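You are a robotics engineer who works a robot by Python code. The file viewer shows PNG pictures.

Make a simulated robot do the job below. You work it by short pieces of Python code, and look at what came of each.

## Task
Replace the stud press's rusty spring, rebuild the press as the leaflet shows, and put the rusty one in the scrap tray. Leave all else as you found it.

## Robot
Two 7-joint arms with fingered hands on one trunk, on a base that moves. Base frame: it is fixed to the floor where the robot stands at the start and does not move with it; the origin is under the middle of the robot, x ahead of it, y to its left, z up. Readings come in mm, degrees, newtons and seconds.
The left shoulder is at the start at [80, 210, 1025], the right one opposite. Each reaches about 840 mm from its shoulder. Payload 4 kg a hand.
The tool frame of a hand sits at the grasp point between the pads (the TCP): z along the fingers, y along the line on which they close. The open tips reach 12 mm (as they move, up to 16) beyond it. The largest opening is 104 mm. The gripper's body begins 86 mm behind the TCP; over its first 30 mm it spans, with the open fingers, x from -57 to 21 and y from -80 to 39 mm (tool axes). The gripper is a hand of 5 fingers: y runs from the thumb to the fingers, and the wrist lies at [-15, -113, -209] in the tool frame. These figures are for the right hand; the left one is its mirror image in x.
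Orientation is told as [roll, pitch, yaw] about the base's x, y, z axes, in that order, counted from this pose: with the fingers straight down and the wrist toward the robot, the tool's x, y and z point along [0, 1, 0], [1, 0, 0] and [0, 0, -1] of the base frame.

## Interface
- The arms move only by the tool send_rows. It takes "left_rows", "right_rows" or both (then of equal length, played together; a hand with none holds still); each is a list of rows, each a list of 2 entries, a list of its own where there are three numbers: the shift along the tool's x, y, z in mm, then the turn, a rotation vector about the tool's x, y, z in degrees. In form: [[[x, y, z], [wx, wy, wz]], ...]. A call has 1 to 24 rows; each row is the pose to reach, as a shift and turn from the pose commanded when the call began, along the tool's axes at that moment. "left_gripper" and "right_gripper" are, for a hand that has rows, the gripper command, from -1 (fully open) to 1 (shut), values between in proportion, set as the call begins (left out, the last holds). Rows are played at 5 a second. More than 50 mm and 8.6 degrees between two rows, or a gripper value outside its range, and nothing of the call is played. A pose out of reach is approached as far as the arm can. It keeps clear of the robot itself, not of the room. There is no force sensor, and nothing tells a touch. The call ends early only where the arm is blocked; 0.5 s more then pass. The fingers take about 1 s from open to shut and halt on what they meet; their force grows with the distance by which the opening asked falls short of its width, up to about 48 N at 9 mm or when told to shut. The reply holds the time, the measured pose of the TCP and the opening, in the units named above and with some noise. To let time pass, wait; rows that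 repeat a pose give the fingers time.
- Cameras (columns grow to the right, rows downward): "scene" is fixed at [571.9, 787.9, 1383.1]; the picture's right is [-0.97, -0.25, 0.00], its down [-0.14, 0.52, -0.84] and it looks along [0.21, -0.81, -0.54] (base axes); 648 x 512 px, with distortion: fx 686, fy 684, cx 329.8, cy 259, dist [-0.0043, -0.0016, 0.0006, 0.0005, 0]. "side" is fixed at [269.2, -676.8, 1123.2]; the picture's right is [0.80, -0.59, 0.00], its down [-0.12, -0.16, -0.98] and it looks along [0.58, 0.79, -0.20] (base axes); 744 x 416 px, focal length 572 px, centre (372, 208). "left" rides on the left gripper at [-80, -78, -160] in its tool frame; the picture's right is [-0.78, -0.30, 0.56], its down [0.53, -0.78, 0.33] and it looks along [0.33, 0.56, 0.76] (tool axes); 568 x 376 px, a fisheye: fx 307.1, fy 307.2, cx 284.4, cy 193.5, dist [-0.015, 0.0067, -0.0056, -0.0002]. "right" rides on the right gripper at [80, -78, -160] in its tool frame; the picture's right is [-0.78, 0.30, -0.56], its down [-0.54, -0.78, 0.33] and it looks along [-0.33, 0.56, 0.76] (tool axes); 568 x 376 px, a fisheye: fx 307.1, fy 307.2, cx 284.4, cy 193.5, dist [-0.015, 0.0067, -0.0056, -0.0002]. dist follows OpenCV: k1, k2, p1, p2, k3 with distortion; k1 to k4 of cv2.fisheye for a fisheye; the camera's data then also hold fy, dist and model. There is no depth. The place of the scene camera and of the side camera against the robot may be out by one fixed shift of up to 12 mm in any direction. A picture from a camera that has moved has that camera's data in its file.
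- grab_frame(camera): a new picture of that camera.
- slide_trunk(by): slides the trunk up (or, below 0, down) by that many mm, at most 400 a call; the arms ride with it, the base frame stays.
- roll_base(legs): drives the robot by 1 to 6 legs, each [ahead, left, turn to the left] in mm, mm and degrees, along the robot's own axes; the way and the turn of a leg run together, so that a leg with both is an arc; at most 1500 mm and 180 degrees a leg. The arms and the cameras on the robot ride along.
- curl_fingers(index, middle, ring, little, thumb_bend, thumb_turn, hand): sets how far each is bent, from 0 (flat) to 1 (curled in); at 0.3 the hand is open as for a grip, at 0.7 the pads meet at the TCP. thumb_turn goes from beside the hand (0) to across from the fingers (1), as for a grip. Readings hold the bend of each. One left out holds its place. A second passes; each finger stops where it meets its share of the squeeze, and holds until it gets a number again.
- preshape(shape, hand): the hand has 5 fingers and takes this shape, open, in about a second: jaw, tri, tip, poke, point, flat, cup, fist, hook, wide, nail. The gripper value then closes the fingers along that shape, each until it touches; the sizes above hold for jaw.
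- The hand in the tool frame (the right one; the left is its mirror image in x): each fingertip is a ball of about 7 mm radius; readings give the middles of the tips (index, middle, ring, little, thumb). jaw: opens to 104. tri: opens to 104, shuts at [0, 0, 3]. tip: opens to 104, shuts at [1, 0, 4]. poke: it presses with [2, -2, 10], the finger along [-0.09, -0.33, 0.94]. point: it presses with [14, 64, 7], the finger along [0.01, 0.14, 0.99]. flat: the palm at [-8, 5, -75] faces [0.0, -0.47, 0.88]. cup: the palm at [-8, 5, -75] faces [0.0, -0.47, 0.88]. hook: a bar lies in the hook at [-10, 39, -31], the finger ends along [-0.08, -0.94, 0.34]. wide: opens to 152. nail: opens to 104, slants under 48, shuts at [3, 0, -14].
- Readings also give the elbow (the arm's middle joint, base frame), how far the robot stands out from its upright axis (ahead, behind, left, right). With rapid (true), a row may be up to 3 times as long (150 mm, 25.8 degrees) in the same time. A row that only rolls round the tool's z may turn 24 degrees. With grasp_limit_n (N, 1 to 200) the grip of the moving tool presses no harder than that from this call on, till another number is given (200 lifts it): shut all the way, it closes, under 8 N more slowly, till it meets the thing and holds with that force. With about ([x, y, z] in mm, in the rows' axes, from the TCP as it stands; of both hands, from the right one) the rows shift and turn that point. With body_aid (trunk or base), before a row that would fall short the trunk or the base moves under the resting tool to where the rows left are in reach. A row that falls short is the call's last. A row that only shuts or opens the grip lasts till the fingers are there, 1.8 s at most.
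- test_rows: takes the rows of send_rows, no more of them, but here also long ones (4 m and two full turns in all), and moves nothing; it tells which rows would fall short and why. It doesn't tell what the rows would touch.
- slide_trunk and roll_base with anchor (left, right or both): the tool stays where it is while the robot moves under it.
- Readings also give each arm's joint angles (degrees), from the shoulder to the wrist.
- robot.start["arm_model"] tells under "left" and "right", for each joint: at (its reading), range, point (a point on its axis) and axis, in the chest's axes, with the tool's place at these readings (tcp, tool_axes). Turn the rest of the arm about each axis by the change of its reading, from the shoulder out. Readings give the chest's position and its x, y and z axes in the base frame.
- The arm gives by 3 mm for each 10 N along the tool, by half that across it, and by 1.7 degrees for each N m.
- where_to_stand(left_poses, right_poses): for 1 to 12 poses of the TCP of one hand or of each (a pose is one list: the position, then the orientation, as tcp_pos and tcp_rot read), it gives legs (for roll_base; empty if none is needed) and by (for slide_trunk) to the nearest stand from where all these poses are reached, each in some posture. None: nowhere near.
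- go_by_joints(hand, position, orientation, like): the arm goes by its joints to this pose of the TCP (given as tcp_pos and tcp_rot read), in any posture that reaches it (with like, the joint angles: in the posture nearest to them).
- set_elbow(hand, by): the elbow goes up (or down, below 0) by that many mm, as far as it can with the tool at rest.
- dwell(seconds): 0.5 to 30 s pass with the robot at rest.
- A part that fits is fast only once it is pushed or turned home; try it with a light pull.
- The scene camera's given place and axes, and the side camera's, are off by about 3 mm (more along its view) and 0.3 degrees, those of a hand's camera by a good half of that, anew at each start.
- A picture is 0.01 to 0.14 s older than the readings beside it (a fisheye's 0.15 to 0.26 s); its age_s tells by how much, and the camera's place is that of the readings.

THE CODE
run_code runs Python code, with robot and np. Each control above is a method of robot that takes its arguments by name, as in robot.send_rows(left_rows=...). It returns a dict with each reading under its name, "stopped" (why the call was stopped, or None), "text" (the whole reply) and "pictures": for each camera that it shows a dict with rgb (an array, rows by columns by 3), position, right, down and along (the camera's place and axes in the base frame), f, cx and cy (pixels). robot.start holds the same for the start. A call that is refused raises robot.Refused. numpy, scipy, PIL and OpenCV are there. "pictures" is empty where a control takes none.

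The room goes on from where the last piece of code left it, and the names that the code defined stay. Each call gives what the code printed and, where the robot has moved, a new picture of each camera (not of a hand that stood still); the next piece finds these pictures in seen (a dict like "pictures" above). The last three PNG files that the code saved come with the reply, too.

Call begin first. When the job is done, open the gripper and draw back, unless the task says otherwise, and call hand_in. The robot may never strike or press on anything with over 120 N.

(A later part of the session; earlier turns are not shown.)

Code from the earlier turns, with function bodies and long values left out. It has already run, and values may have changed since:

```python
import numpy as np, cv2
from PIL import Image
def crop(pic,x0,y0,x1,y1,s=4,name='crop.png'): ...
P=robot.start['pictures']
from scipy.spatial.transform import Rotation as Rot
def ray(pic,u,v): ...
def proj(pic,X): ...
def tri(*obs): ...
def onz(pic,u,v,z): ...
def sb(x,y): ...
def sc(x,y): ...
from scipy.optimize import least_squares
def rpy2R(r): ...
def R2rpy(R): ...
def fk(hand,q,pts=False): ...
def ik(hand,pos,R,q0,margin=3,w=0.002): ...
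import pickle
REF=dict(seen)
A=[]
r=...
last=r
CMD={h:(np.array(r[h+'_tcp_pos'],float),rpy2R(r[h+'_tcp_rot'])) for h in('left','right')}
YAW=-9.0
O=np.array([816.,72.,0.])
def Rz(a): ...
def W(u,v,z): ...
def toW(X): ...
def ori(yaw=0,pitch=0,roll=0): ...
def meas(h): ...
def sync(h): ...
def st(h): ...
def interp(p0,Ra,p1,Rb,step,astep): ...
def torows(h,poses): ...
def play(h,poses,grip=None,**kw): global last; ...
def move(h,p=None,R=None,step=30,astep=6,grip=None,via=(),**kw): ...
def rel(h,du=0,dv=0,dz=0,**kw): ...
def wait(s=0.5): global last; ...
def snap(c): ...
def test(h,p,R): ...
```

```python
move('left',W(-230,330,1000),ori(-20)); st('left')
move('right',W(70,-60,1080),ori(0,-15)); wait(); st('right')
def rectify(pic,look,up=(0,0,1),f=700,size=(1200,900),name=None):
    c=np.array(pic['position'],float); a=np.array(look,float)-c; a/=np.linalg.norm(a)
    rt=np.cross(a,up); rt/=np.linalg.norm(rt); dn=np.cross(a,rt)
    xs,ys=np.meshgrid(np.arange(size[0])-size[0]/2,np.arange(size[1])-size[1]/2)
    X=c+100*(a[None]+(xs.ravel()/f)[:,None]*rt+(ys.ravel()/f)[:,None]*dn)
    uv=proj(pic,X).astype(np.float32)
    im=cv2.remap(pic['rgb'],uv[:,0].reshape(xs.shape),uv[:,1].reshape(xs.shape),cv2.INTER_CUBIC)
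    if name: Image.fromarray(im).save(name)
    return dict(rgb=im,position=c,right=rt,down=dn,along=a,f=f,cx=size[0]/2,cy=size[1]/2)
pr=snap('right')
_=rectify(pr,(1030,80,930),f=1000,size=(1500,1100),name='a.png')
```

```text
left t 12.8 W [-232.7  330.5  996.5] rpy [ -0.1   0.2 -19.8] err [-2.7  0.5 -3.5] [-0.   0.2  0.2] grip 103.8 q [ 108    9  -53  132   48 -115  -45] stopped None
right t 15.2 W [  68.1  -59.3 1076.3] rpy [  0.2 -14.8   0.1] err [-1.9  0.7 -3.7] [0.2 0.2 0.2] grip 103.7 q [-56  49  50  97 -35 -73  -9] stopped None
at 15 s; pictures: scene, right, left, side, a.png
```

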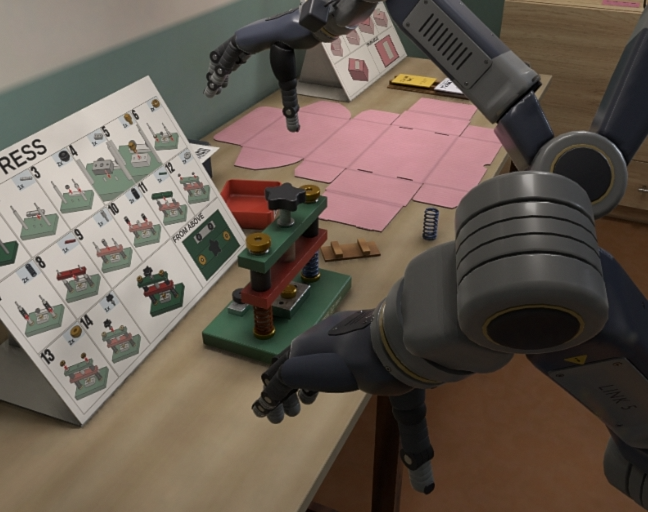

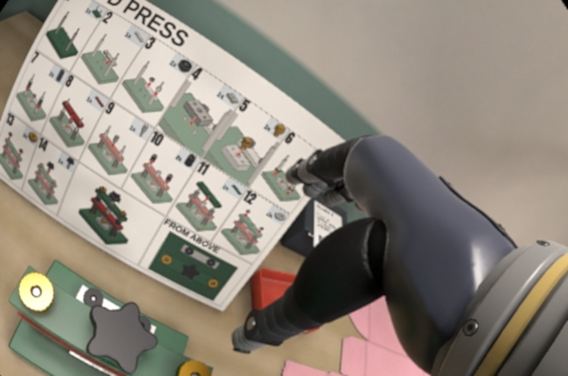

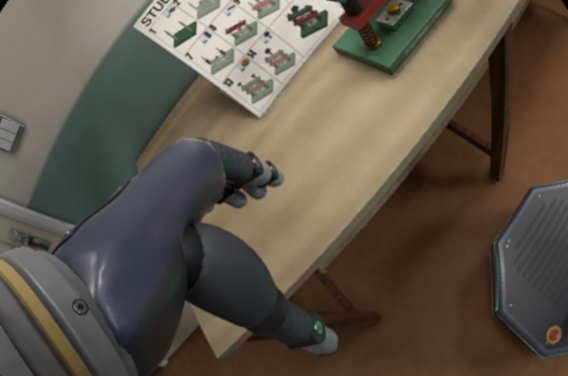

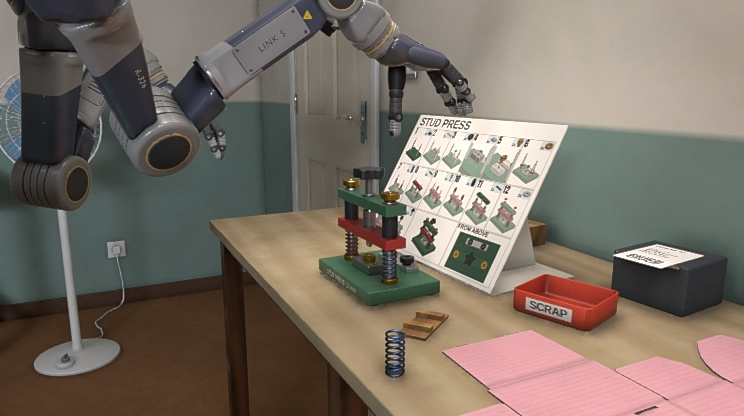

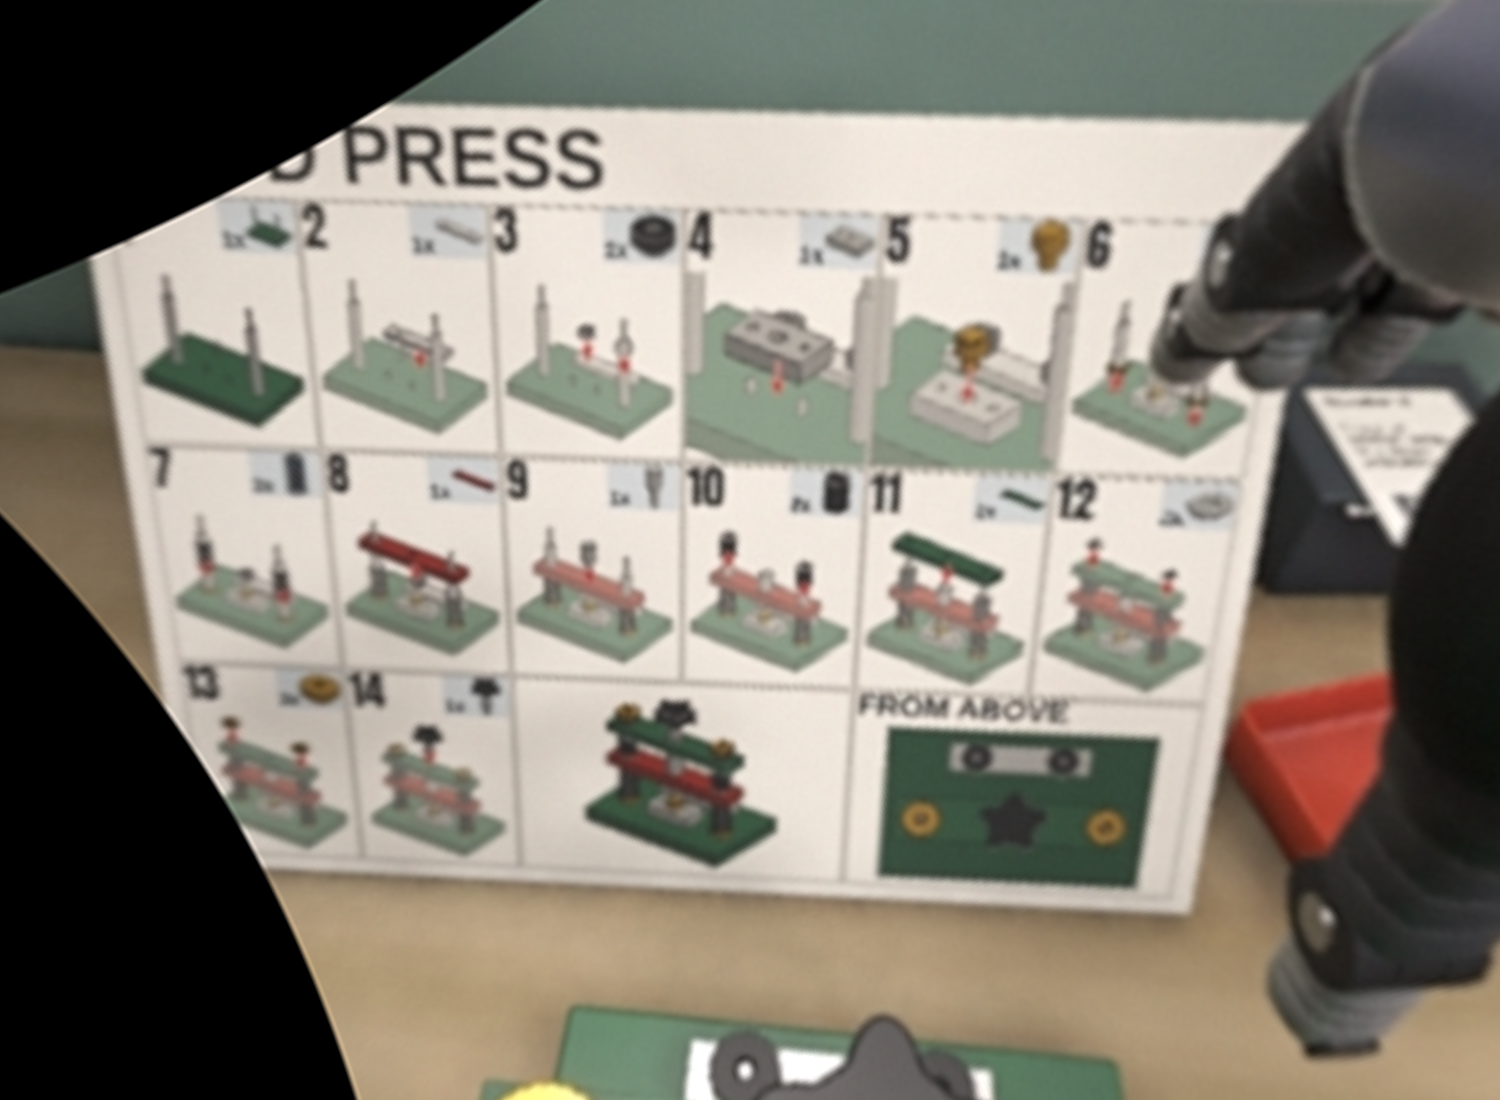

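```python
def grip(h,g,n=1,**kw):
    return play(h,[CMD[h]]*n,grip=g,**kw)
def shape(h,s):
    global last
    last=robot.preshape(shape=s,hand=h)
def tips(h): print(last[h+'_shape'],last[h+'_grip_width'],last[h+'_bend'],last[h+'_fingertips'])
move('right',W(-30,-90,1100),ori(0,0)); wait(); st('right')
ims=[]
for s in ('tri','tip','nail'):
    shape('right',s); tips('right')
    for g in (0,0.3,0.5,0.7,1):
        grip('right',g); print(g,end=' '); tips('right')
        if g==0.5:
            wait()
            ims.append(np.array(Image.fromarray(snap('side')['rgb']).crop((300,0,460,130)).resize((640,520),Image.BICUBIC)))
Image.fromarray(np.hstack(ims)).save('a.png')
```

```text
right t 17.4 W [ -30.5  -91.3 1098.1] rpy [ 0.1  0.2 -0. ] err [-0.5 -1.3 -1.9] [ 0.1  0.2 -0. ] grip 103.7 q [ -56   54   48  110  -43 -101  -18] stopped None
tri 102.0 [0.31, 0.3, 0.92, 0.92, 0.3, 0.97] [[9.0, 57.9, 3.3], [-9.4, 59.3, 4.2], [-25.2, -7.6, -49.7], [-37.3, -8.5, -56.2], [-0.2, -59.2, 3.1]]
0 tri 51.1 [0.5, 0.5, 0.95, 0.96, 0.5, 1.0] [[8.2, 33.4, 3.9], [-8.9, 33.3, 4.3], [-25.4, -6.6, -55.3], [-36.0, -7.4, -61.1], [0.2, -32.5, 3.2]]
0.3 tri 34.5 [0.57, 0.56, 0.95, 0.96, 0.56, 1.0] [[9.1, 23.6, 3.7], [-9.0, 24.6, 3.7], [-25.5, -7.8, -56.8], [-36.2, -8.3, -63.1], [-0.3, -25.4, 2.9]]
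0.5 tri 25.3 [0.6, 0.61, 0.95, 0.96, 0.61, 1.0] [[8.1, 21.1, 4.3], [-8.5, 20.2, 3.9], [-25.5, -7.8, -56.8], [-36.2, -8.3, -63.1], [-0.2, -19.0, 1.9]]
0.7 tri 15.4 [0.65, 0.65, 0.95, 0.96, 0.65, 1.0] [[9.4, 14.1, 4.3], [-8.9, 13.9, 3.3], [-24.7, -6.4, -56.2], [-36.0, -8.3, -62.1], [0.4, -14.5, 1.8]]
1 tri 0.1 [0.71, 0.71, 0.96, 0.96, 0.71, 1.0] [[9.5, 2.1, 3.0], [-8.4, 3.9, 2.7], [-24.7, -6.4, -56.2], [-36.0, -8.3, -62.1], [-0.2, -3.3, 2.1]]
tip 92.0 [0.32, 0.93, 0.95, 0.97, 0.35, 0.98] [[2.0, 58.5, 2.9], [-9.6, -5.2, -47.6], [-24.7, -6.4, -56.2], [-36.2, -8.6, -62.3], [0.0, -53.2, 2.9]]
0 tip 50.8 [0.5, 0.93, 0.95, 0.96, 0.51, 1.0] [[0.1, 32.8, 3.2], [-8.5, -4.2, -46.9], [-24.8, -7.1, -55.0], [-37.1, -8.0, -61.7], [0.1, -32.7, 2.8]]
0.3 tip 33.9 [0.56, 0.93, 0.95, 0.96, 0.57, 1.0] [[0.0, 24.6, 4.8], [-8.5, -4.2, -46.9], [-24.8, -7.1, -55.0], [-36.8, -7.6, -60.9], [0.2, -26.2, 3.3]]
0.5 tip 24.0 [0.6, 0.93, 0.95, 0.96, 0.59, 1.0] [[0.4, 19.8, 4.1], [-8.5, -4.2, -46.9], [-24.8, -6.8, -55.9], [-37.1, -7.8, -61.5], [-0.2, -19.7, 3.1]]
0.7 tip 13.7 [0.64, 0.93, 0.95, 0.96, 0.65, 1.0] [[0.7, 14.2, 3.6], [-9.6, -4.3, -47.4], [-24.9, -6.8, -54.8], [-36.6, -8.6, -62.6], [-0.3, -15.2, 2.8]]
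1 tip 0.2 [0.7, 0.94, 0.96, 0.98, 0.7, 1.0] [[1.2, 4.6, 4.2], [-8.2, -3.5, -49.0], [-24.9, -6.6, -56.8], [-35.8, -8.0, -63.3], [-2.9, -2.5, 1.6]]
nail 95.1 [0.34, 0.93, 0.96, 0.97, 0.33, 1.0] [[0.3, 50.5, 5.3], [-9.0, -2.7, -47.7], [-23.8, -6.7, -56.6], [-35.8, -8.0, -63.3], [-2.6, -50.2, 4.9]]
0 nail 52.2 [0.57, 0.93, 0.95, 0.96, 0.38, 1.0] [[0.3, 32.3, -11.5], [-9.3, -3.8, -47.0], [-24.2, -7.2, -53.7], [-37.8, -7.4, -61.8], [0.7, -33.1, -11.3]]
0.3 nail 35.6 [0.67, 0.93, 0.95, 0.96, 0.46, 1.0] [[2.0, 25.6, -14.3], [-9.3, -3.8, -47.0], [-24.2, -7.2, -53.7], [-36.0, -8.0, -62.0], [0.9, -26.2, -15.1]]
0.5 nail 25.3 [0.71, 0.93, 0.95, 0.96, 0.5, 1.0] [[2.8, 20.6, -12.7], [-9.3, -3.8, -47.0], [-24.2, -7.2, -53.7], [-36.9, -8.3, -62.5], [1.3, -20.2, -15.5]]
0.7 nail 15.4 [0.73, 0.93, 0.95, 0.96, 0.5, 1.0] [[2.6, 15.6, -12.3], [-9.3, -3.8, -47.0], [-24.2, -7.2, -53.7], [-35.4, -8.1, -60.9], [2.0, -16.1, -15.3]]
1 nail 0.2 [0.76, 0.93, 0.95, 0.96, 0.52, 1.0] [[4.4, 5.0, -12.8], [-9.0, -3.9, -47.8], [-24.2, -7.2, -53.7], [-36.7, -7.5, -62.2], [2.5, -5.6, -14.9]]
at 41 s; pictures: scene, right, side, a.png
```

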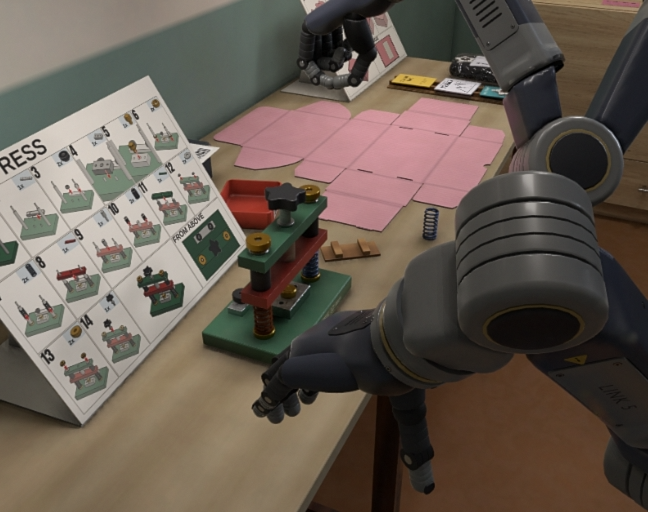

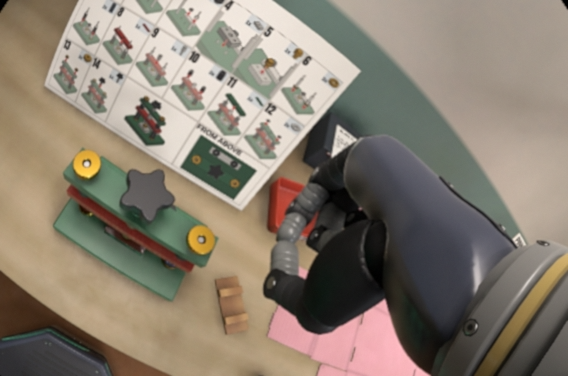

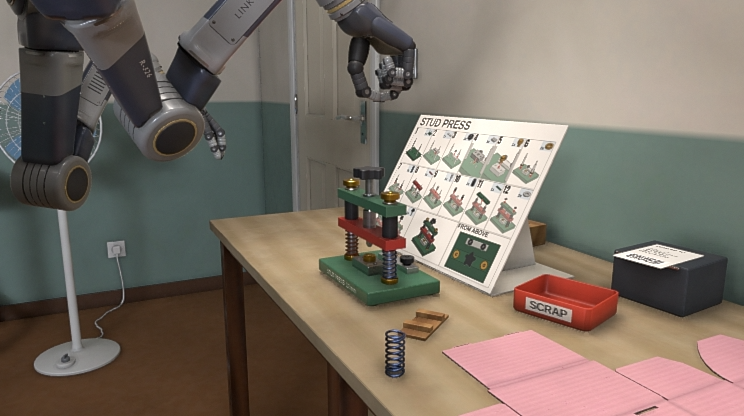

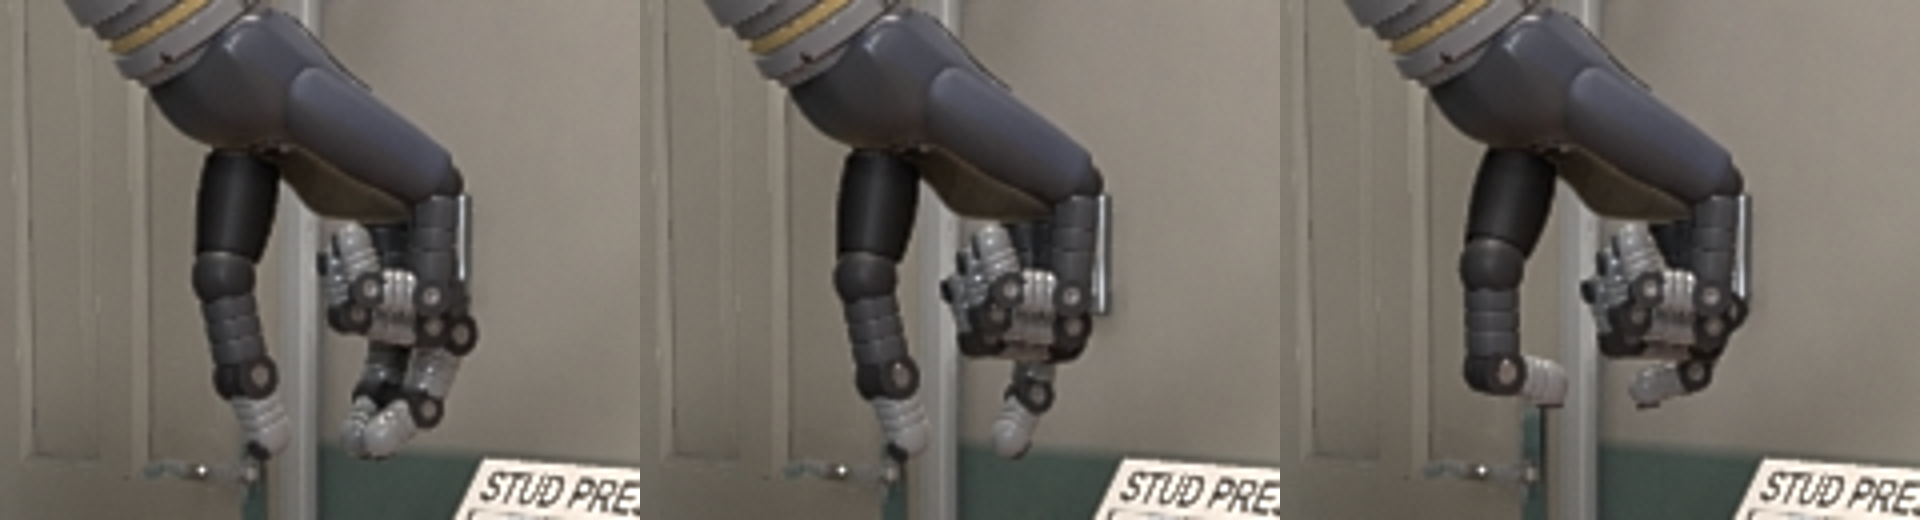

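```python
CAM={'right':np.array([80,-78,-160.]),'left':np.array([-80,-78,-160.])}
def snapavg(c,n=3):
    ps=[snap(c) for _ in range(n)]
    p=dict(ps[-1]); p['rgb']=np.mean([q['rgb'] for q in ps],0).round().astype(np.uint8)
    p['position']=np.mean([q['position'] for q in ps],0)
    if c in CAM: p['tcp']=meas(c)
    p['cam']=c
    return p
VIEWS=[]
def view(h,p,R,**kw):
    move(h,p,R,**kw); wait(1.0); st(h); pic=snapavg(h); VIEWS.append(pic); return pic
p1=view('right',W(-110,-130,1010),ori(10,-15))
p2=view('right',W(-95,-95,900),ori(10,-35))
_=rectify(p1,W(0,0,920),f=1200,size=(1200,1100),name='a.png')
_=rectify(p2,W(0,0,920),f=1200,size=(1200,1100),name='b.png')
```

```text
right t 43.7 W [-111.  -134.  1011.1] rpy [  0.  -15.2  10. ] err [-1.  -4.   1.1] [ 0.  -0.2 -0. ] grip 0.2 q [-86 -18  68 135   3 -77  18] stopped None
right t 46.4 W [-99.3 -97.7 901.7] rpy [ -0.2 -35.   10.3] err [-4.3 -2.7  1.7] [-0.2 -0.   0.2] grip 0.2 q [-60 -31  20 112 -56 -32  74] stopped None
at 47 s; pictures: scene, right, side, a.png, b.png
```

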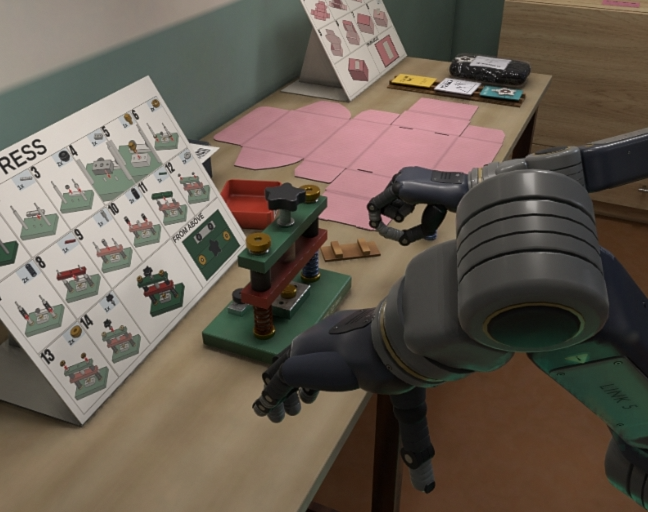

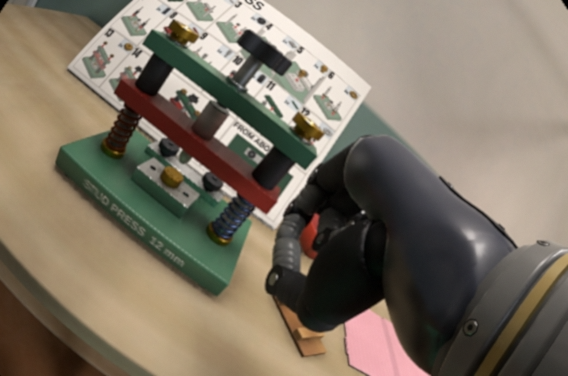

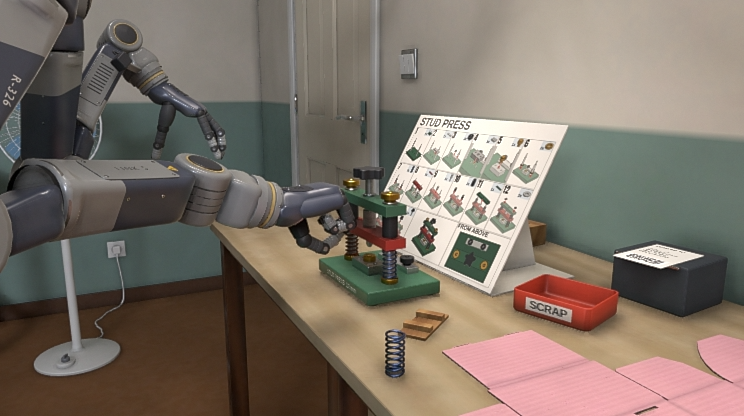

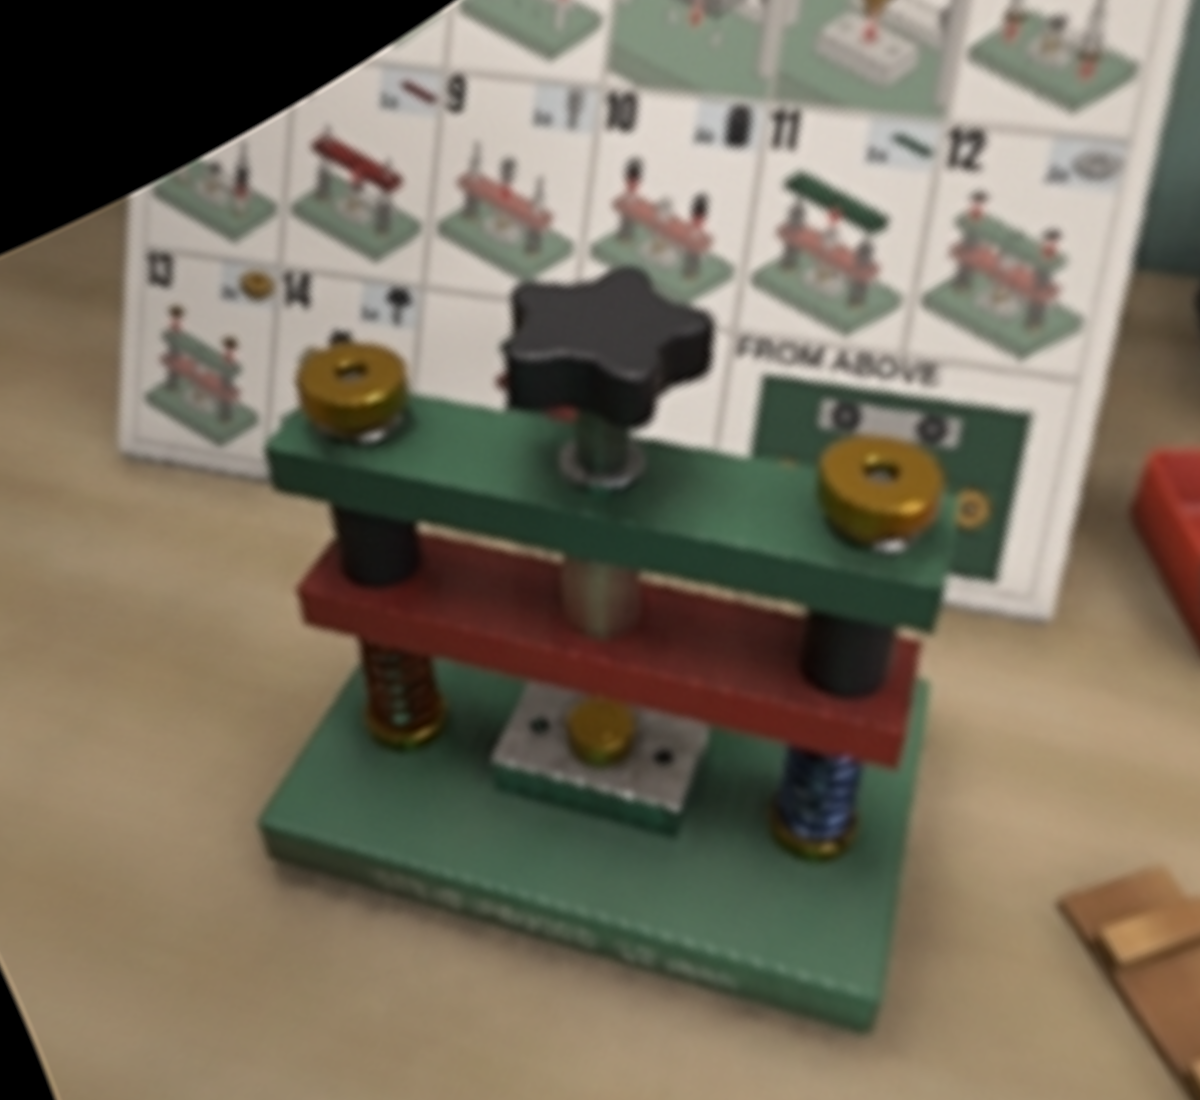

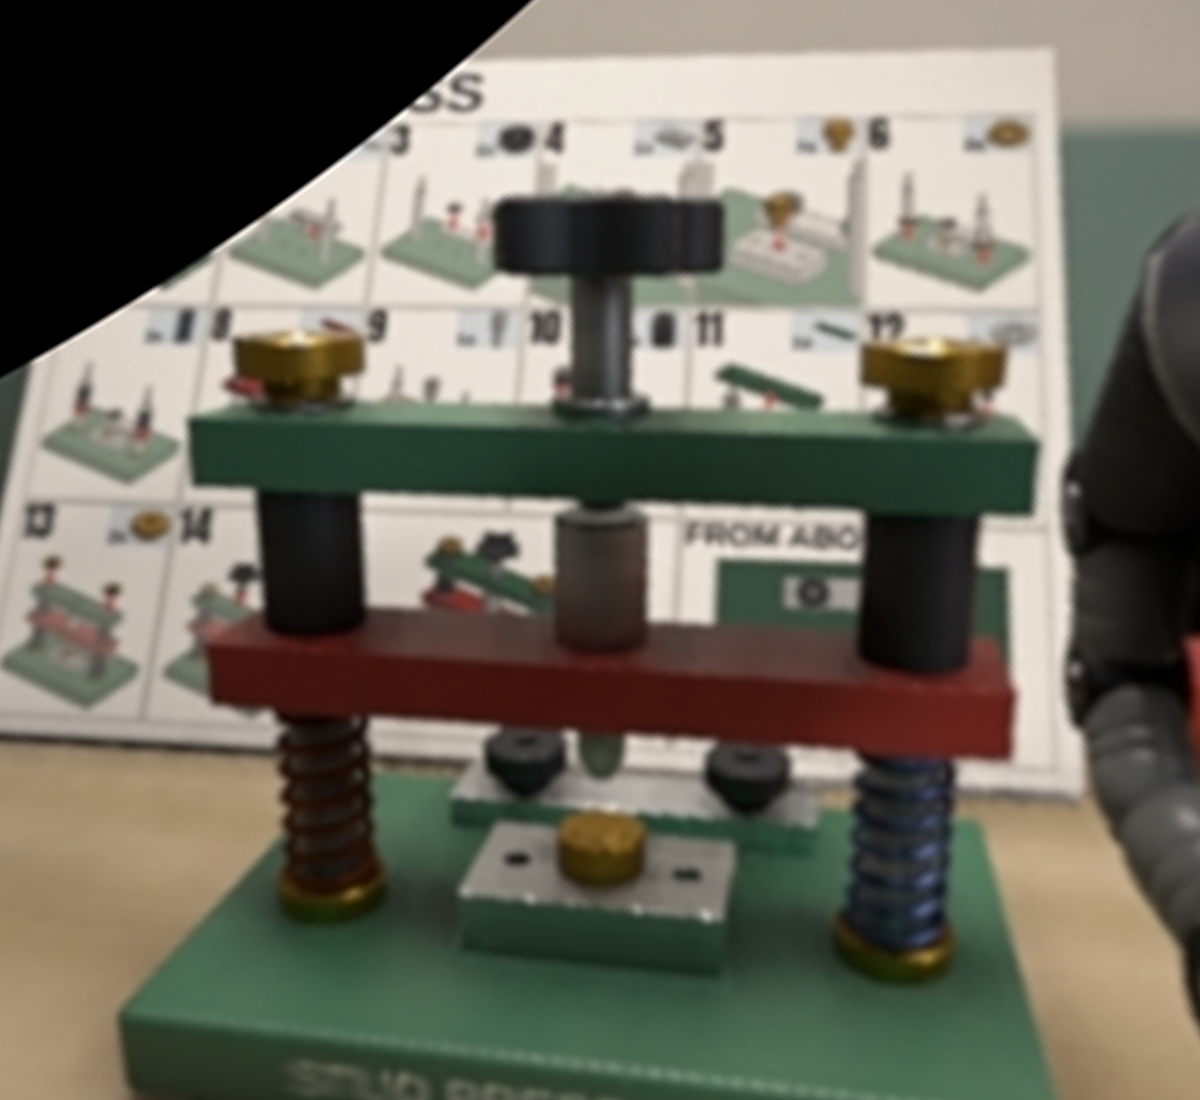

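```python
move('right',W(-110,-110,1060),ori(10,-10)); st('right'); print(last['right_elbow'])
ims=[]
for yaw in (0,-45,-80,40,85):
    R=ori(yaw)
    p=W(0,0,1045)-R@np.array([75,25,0])
    pic=view('right',p,R); print(last['right_elbow']); ims.append(pic['rgb'])
ims.append(ims[0]*0)
Image.fromarray(np.vstack([np.hstack(ims[:3]),np.hstack(ims[3:])])).save('a.png')
```

```text
right t 50.8 W [-110.8 -112.9 1058.5] rpy [ 0.  -9.9 10.2] err [-0.8 -2.9 -1.5] [-0.   0.1  0.2] grip 0.2 q [-66  23  54 135 -15 -99 -14] stopped None
[392.5, 33.5, 991.3]
right t 53.3 W [ -27.3  -79.1 1045.5] rpy [-0.2 -0.1  0.1] err [-2.3 -4.1  0.5] [-0.2 -0.1  0.1] grip 0.2 q [-56  42  45 108 -34 -96  -8] stopped None
[467.0, 83.5, 1041.6]
right t 56.7 W [ -72.9  -37.3 1045. ] rpy [ -0.1  -0.2 -45. ] err [-2.2 -1.9  0. ] [-0.2 -0.1 -0. ] grip 0.2 q [ -72   46   42   98  -70 -104   44] stopped None
[430.5, 124.6, 1056.3]
right t 59.6 W [ -80.2    9.7 1046.6] rpy [ -0.3   0.  -79.6] err [-2.  -1.9  1.6] [-0.1  0.3  0.4] grip 0.2 q [ -77   69   63   73 -100 -106   82] stopped None
[440.2, 200.6, 1158.4]
right t 65.5 W [  26.9  -75.2 1045.5] rpy [ 0.1  0.2 39.8] err [-2.2 -1.7  0.5] [-0.1  0.2 -0.2] grip 0.2 q [-49  66  68  91 -29 -96 -65] stopped None
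[543.8, 127.0, 1144.4]
right t 69.1 W [  69.1  -32.4 1044.6] rpy [ 0.2  0.1 84.8] err [-3.4 -0.9 -0.4] [-0.1  0.2 -0.2] grip 0.2 q [ -30   74   62   54  -22 -106  -92] stopped None
[607.0, 57.8, 1181.2]
at 69 s; pictures: scene, right, side, a.png
```

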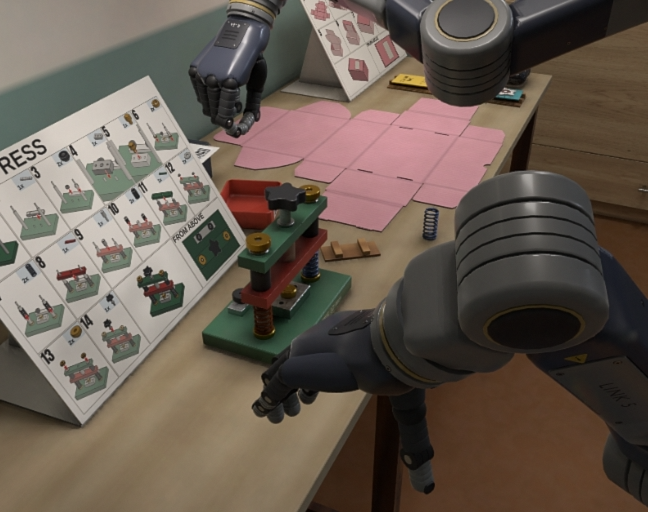

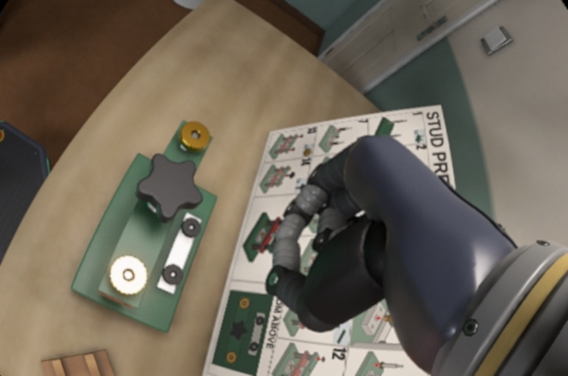

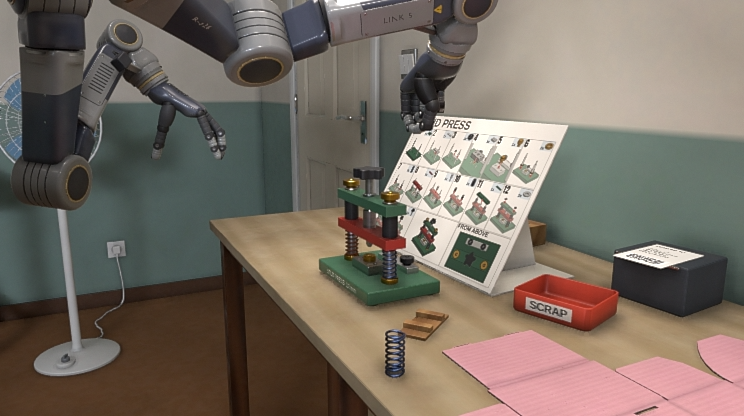

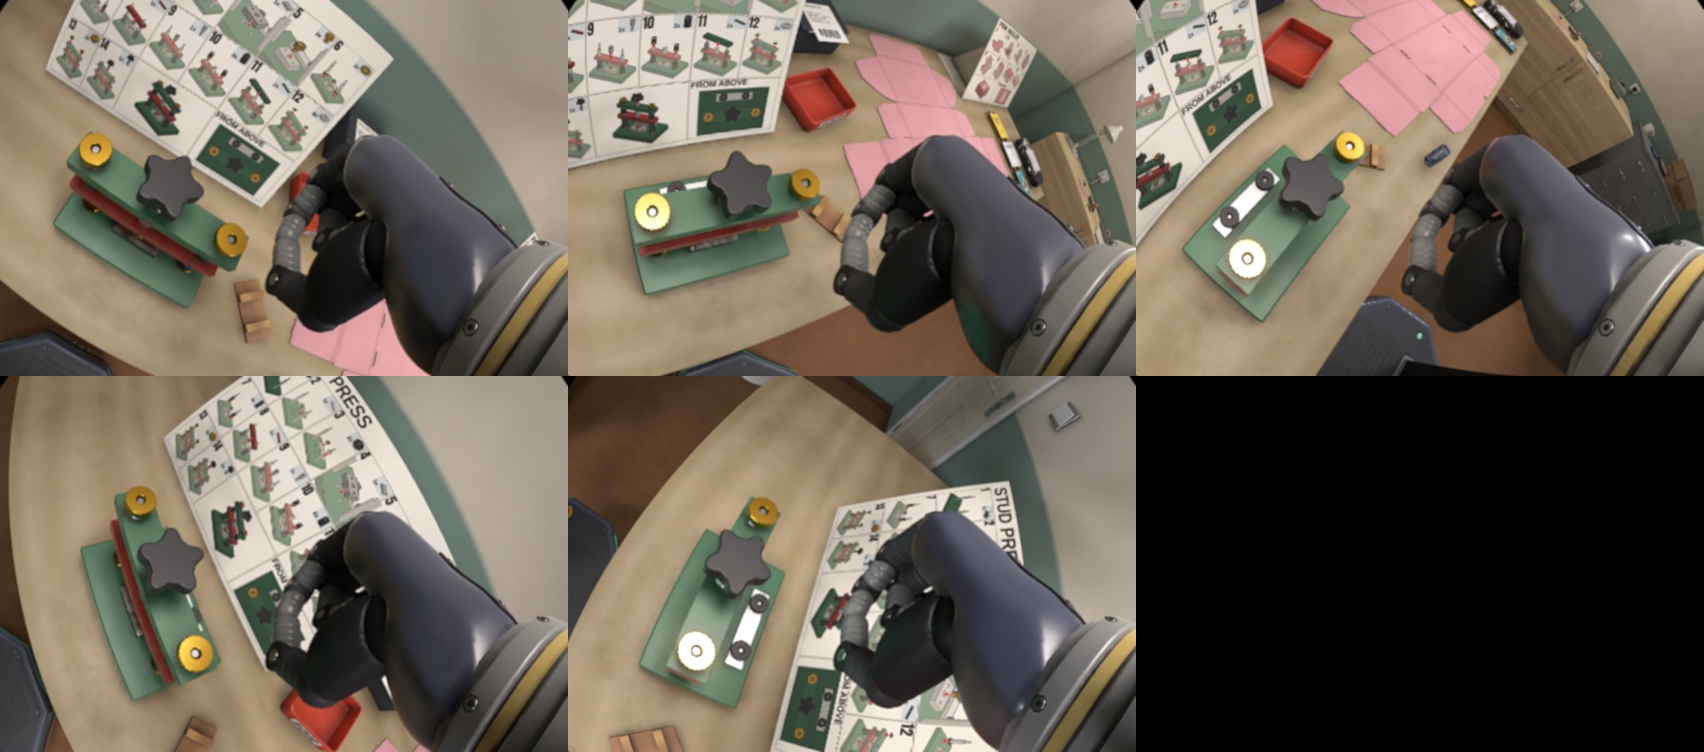

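```python
from scipy.ndimage import map_coordinates, gaussian_filter
from PIL import ImageDraw
# primitive: (kind, origin(bottom centre), R, size(hx,hy,h), use)
def Box(o,R,hx,hy,h,use=True): return ('b',np.array(o,float),R,np.array([hx,hy,h],float),use)
def Cyl(o,R,r,h,use=True): return ('c',np.array(o,float),R,np.array([r,r,h],float),use)
def lp(pr,L): return pr[1]+(L*pr[3])@pr[2].T
def occluded(X,c,prims,sh=0.25):
    occ=np.zeros(len(X),bool)
    for pr in prims:
        if pr[0]=='h': continue
        o=(c-pr[1])@pr[2]; d=(X-c)@pr[2]; hx,hy,h=pr[3]
        with np.errstate(all='ignore'):
            ta=(sh-o[2])/d[:,2]; tb=(h-sh-o[2])/d[:,2]
            t0=np.minimum(ta,tb); t1=np.maximum(ta,tb)
            if pr[0]=='b':
                for k,hh in ((0,hx-sh),(1,hy-sh)):
                    ta=(-hh-o[k])/d[:,k]; tb=(hh-o[k])/d[:,k]
                    t0=np.maximum(t0,np.minimum(ta,tb)); t1=np.minimum(t1,np.maximum(ta,tb))
            else:
                a=d[:,0]**2+d[:,1]**2; b=o[0]*d[:,0]+o[1]*d[:,1]; cc=o[0]**2+o[1]**2-(hx-sh)**2
                dis=b*b-a*cc; s=np.sqrt(np.maximum(dis,0))
                t0=np.where(dis>0,np.maximum(t0,(-b-s)/a),9); t1=np.minimum(t1,(-b+s)/a)
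        occ|=(t0<t1)&(t0<1)&(t1>0)
    return occ
def samples(pr,c,ds=2.5):
    L=[];T=[]
    hx,hy,h=pr[3]
    if pr[0]=='b':
        for ax,ln in ((0,2*hx),(1,2*hy),(2,h)):
            n=max(2,int(ln/ds/1.5)); m=min(0.3,2.0/ln); t=np.linspace(m,1-m,n)
            for a in (0,1):
                for b in (0,1):
                    l=np.zeros((n,3)); oth=[k for k in range(3) if k!=ax]
                    l[:,ax]=t; l[:,oth[0]]=a; l[:,oth[1]]=b
                    l[:,:2]=2*l[:,:2]-1; L.append(l); tt=np.zeros((n,3)); tt[:,ax]=1; T.append(tt)
    else:
        n=max(12,int(2*np.pi*hx/ds)); a=np.arange(n)*2*np.pi/n
        for z in ((1,) if pr[0]=='h' else (0,1)):
            L.append(np.c_[np.cos(a),np.sin(a),np.full(n,z)]); T.append(np.c_[-np.sin(a),np.cos(a),0*a])
        o=(c-pr[1])@pr[2]; dd=np.hypot(o[0],o[1])
        if dd>hx*1.5 and h>3 and pr[0]=='c':
            n=max(2,int(h/ds)); t=np.linspace(.15,.85,n)
            for s in (1,-1):
                an=np.arctan2(o[1],o[0])+s*np.arccos(hx/dd)
                L.append(np.c_[np.full(n,np.cos(an)),np.full(n,np.sin(an)),t]); T.append(np.tile([0,0,1.],(n,1)))
    return np.vstack(L),np.vstack(T)
CAL={k:np.zeros(6) for k in ('left','right','scene','side')}
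def corr(pic,d=None):
    if d is None: d=CAL[pic['cam']]
    M=np.array([pic['right'],pic['down'],pic['along']],float).T
    U,_,Vt=np.linalg.svd(M); M=U@Vt
    q=dict(pic); q['position']=np.array(pic['position'])+M@d[:3]
    M=M@Rot.from_rotvec(np.radians(d[3:6])).as_matrix()
    q['right'],q['down'],q['along']=M.T
    return q
HANDPOLY={'right':[(568,376),(420,376),(380,300),(305,340),(258,295),(268,225),(305,165),(360,128),(400,132),(500,215),(568,235)]}
HANDPOLY['left']=[(568-x,y) for x,y in HANDPOLY['right']]
def getmask(pic):
    m=np.ones(pic['rgb'].shape[:2],np.uint8)
    polys=pic.get('polys',[HANDPOLY[pic['cam']]] if pic['cam'] in HANDPOLY else [])
    for pl in polys: cv2.fillPoly(m,[np.array(pl,np.int32)],0)
    m[:3]=0;m[-3:]=0;m[:,:3]=0;m[:,-3:]=0
    return m
def match(pic,prims,w,gmin=5,ds=2.5):
    c=pic['position']; img=pic['rgb'].astype(float); out=[]; mask=getmask(pic)
    for i,pr in enumerate(prims):
        if not pr[4]: continue
        L,T=samples(pr,c,ds); X=lp(pr,L)
        ok=~occluded(X,c,prims if pr[0]!='h' else prims)
        if not ok.any(): continue
        L,T,X=L[ok],T[ok],X[ok]
        uv=np.atleast_2d(proj(pic,X)); t=np.atleast_2d(proj(pic,X+0.3*T@pr[2].T))-uv
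        t/=np.maximum(np.linalg.norm(t,axis=1,keepdims=True),1e-9); n=np.c_[-t[:,1],t[:,0]]
        H,Wd=mask.shape
        ok=(uv[:,0]>0)&(uv[:,0]<Wd-1)&(uv[:,1]>0)&(uv[:,1]<H-1)&((X-c)@pic['along']>0)
        ok[ok]=mask[uv[ok,1].round().astype(int),uv[ok,0].round().astype(int)]>0
        if not ok.any(): continue
        L,uv,t,n=L[ok],uv[ok],t[ok],n[ok]
        s=np.arange(-w-1,w+1.01,0.25); prof=0
        for k in (-0.8,0,0.8):
            pts=uv[:,None]+s[None,:,None]*n[:,None]+k*t[:,None]
            prof=prof+np.stack([map_coordinates(img[...,ch],[pts[...,1],pts[...,0]],order=1,mode='nearest') for ch in range(3)],-1)/3
        g=np.linalg.norm(prof[:,6:]-prof[:,:-6],axis=-1)/1.5; ss=s[3:-3]
        g=gaussian_filter(g,(0,1.0))
        pk=np.zeros_like(g); pk[:,1:-1]=(g[:,1:-1]>=g[:,2:])&(g[:,1:-1]>g[:,:-2])
        sc_=pk*np.sqrt(g)*np.exp(-0.5*(ss/(0.7*w))**2); j=sc_.argmax(1).clip(1,len(ss)-2); ii=np.arange(len(j))
        a,b,cc=g[ii,j-1],g[ii,j],g[ii,j+1]
        off=ss[j]+0.25*np.clip(0.5*(a-cc)/np.minimum(a-2*b+cc,-1e-9),-1,1)
        ok=(b>gmin)&(sc_.max(1)>0)
        if ok.any(): out.append((i,L[ok],n[ok],(uv+off[:,None]*n)[ok],np.minimum(1,b[ok]/20)))
    return out
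def fit(model,par,free,pics,ws=(4,3,2,1.5),cal=(),prior=None,pv=None,verbose=True,ds=2.5):
    # model(par,k)->prims for picture k
    par=dict(par); C={k:v.copy() for k,v in CAL.items()}; PV=np.zeros((len(pics),6)); par0=dict(par)
    def unpack(x):
        p=dict(par); p.update(zip(free,x[:len(free)])); c=dict(C); j=len(free)
        for k in cal: c[k]=x[j:j+6]; j+=6
        v=x[j:].reshape(-1,6) if pv else PV
        return p,c,v
    x=np.r_[[par[k] for k in free],np.ravel([C[k] for k in cal]),np.ravel(PV) if pv else []]
    for w in ws:
        p,c,v=unpack(x)
        M=[match(corr(pic,c[pic['cam']]+v[k]),model(p,k),w,ds=ds) for k,pic in enumerate(pics)]
        def f(x,split=False):
            p,c,v=unpack(x); res=[]
            for k,pic in enumerate(pics):
                if not M[k]: res.append(np.zeros(0)); continue
                pr=model(p,k); q=corr(pic,c[pic['cam']]+v[k])
                X=np.vstack([lp(pr[m[0]],m[1]) for m in M[k]])
                n=np.vstack([m[2] for m in M[k]]); tg=np.vstack([m[3] for m in M[k]]); ww=np.concatenate([m[4] for m in M[k]])
                r_=((np.atleast_2d(proj(q,X))-tg)*n).sum(1)
                if split: res.append(r_); continue
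                s=w*0.25; res.append(ww*np.sign(r_)*s*np.sqrt(np.log1p((r_/s)**2)))
            if split: return res
            for k in cal: res.append(c[k]/np.r_[[3 if k in CAM else 10]*3,[0.3]*3]*0.5)
            if pv: res.append((v/np.r_[[pv[0]]*3,[pv[1]]*3]).ravel())
            for k in free: res.append([(p[k]-par0[k])/((prior or {}).get(k,20.))*0.5])
            return np.concatenate(res)
        sol=least_squares(f,x,max_nfev=12,diff_step=None,x_scale=1.0); x=sol.x
    p,c,v=unpack(x)
    if verbose:
        print('rms',[(len(r_),round(float(np.median(np.abs(r_))),2)) if len(r_) else 0 for r_ in f(x,True)])
        print({k:round(float(p[k]),2) for k in free})
        for k in cal: print(k,c[k].round(2))
        if pv: print(v.round(2))
    return p,c,v
def overlay(pic,prims,look,half=130,size=800,d=None,col=(0,255,255),up=(0,0,1),ds=1.5):
    q=corr(pic,d); dist=np.linalg.norm(np.array(look)-q['position'])
    a=(np.array(look)-q['position'])/dist
    if abs(a@np.array(up))>0.97: up=-np.array(q['down'])
    rp=rectify(q,look,up=up,f=size/2*dist/half,size=(size,size)); im=rp['rgb'].copy()
    for pr in prims:
        L,T=samples(pr,q['position'],ds); X=lp(pr,L); X=X[~occluded(X,q['position'],prims)]
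        if len(X):
            for u,v in np.atleast_2d(proj(rp,X)):
                if abs(u)<5000 and abs(v)<5000: cv2.circle(im,(int(u*16),int(v*16)),12,col,-1,cv2.LINE_AA,4)
    return im
def sheet(ims,name,nc=3):
    ims=list(ims)
    while len(ims)%nc and len(ims)>nc: ims.append(ims[0]*0)
    Image.fromarray(np.vstack([np.hstack(ims[i:i+nc]) for i in range(0,len(ims),nc)])).save(name)
PP=dict(x=816.,y=72.,yaw=-9.,sp=70.,pl=88.,pw=15.,zt=951.,tt=15.,zr=898.5,tr=14.,zb=824.,tb=20.,bl=100.,bw=65.,bu=12.,rn=14.,zn=968.,hn=8.5,rh=8.,rs=11.,rp=10.,hp=32.,rk=6.5,zk=981.,rc=12.,hc=5.,rho=4.)
def press(p,k=0,parts='all'):
    R=Rz(p['yaw']); o=np.array([p['x'],p['y'],0]); at=lambda u,v,z:o+R@np.array([u,v,z])
    out=[Box(at(p['bu'],0,p['zb']-p['tb']),R,p['bw'],p['bl'],p['tb']),
     Box(at(0,0,p['zt']-p['tt']),R,p['pw'],p['pl'],p['tt']),Box(at(0,0,p['zr']-p['tr']),R,p['pw'],p['pl'],p['tr']),
     Cyl(at(0,0,p['zr']),R,p['rp'],p['hp']),Cyl(at(0,0,p['zt']),R,p['rk'],p['zk']-p['zt'],False),Cyl(at(0,0,p['zk']),R,27,17,False),
     Box(at(0,0,p['zb']),R,18,32,14,False),Box(at(55,0,p['zb']),R,12,52,20,False)]
    for s in (1,-1):
        v=s*p['sp']
        out+=[Cyl(at(0,v,p['zn']-p['hn']),R,p['rn'],p['hn']),Cyl(at(0,v,p['zt']),R,10,p['zn']-p['hn']-p['zt'],False),Cyl(at(0,v,p['zr']),R,p['rs'],p['zt']-p['tt']-p['zr']),
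          Cyl(at(0,v,p['zb']),R,p['rc'],p['hc']),Cyl(at(0,v,p['zb']+p['hc']),R,11,p['zr']-p['tr']-p['zb']-p['hc'],False)]
    return out
for k in ('scene','side'): REF[k]['cam']=k
pics=VIEWS+[REF['scene'],REF['side']]
sheet([overlay(q,press(PP),W(0,0,910),size=600) for q in pics],'a.png')
```

```text
at 69 s; pictures: a.png
```

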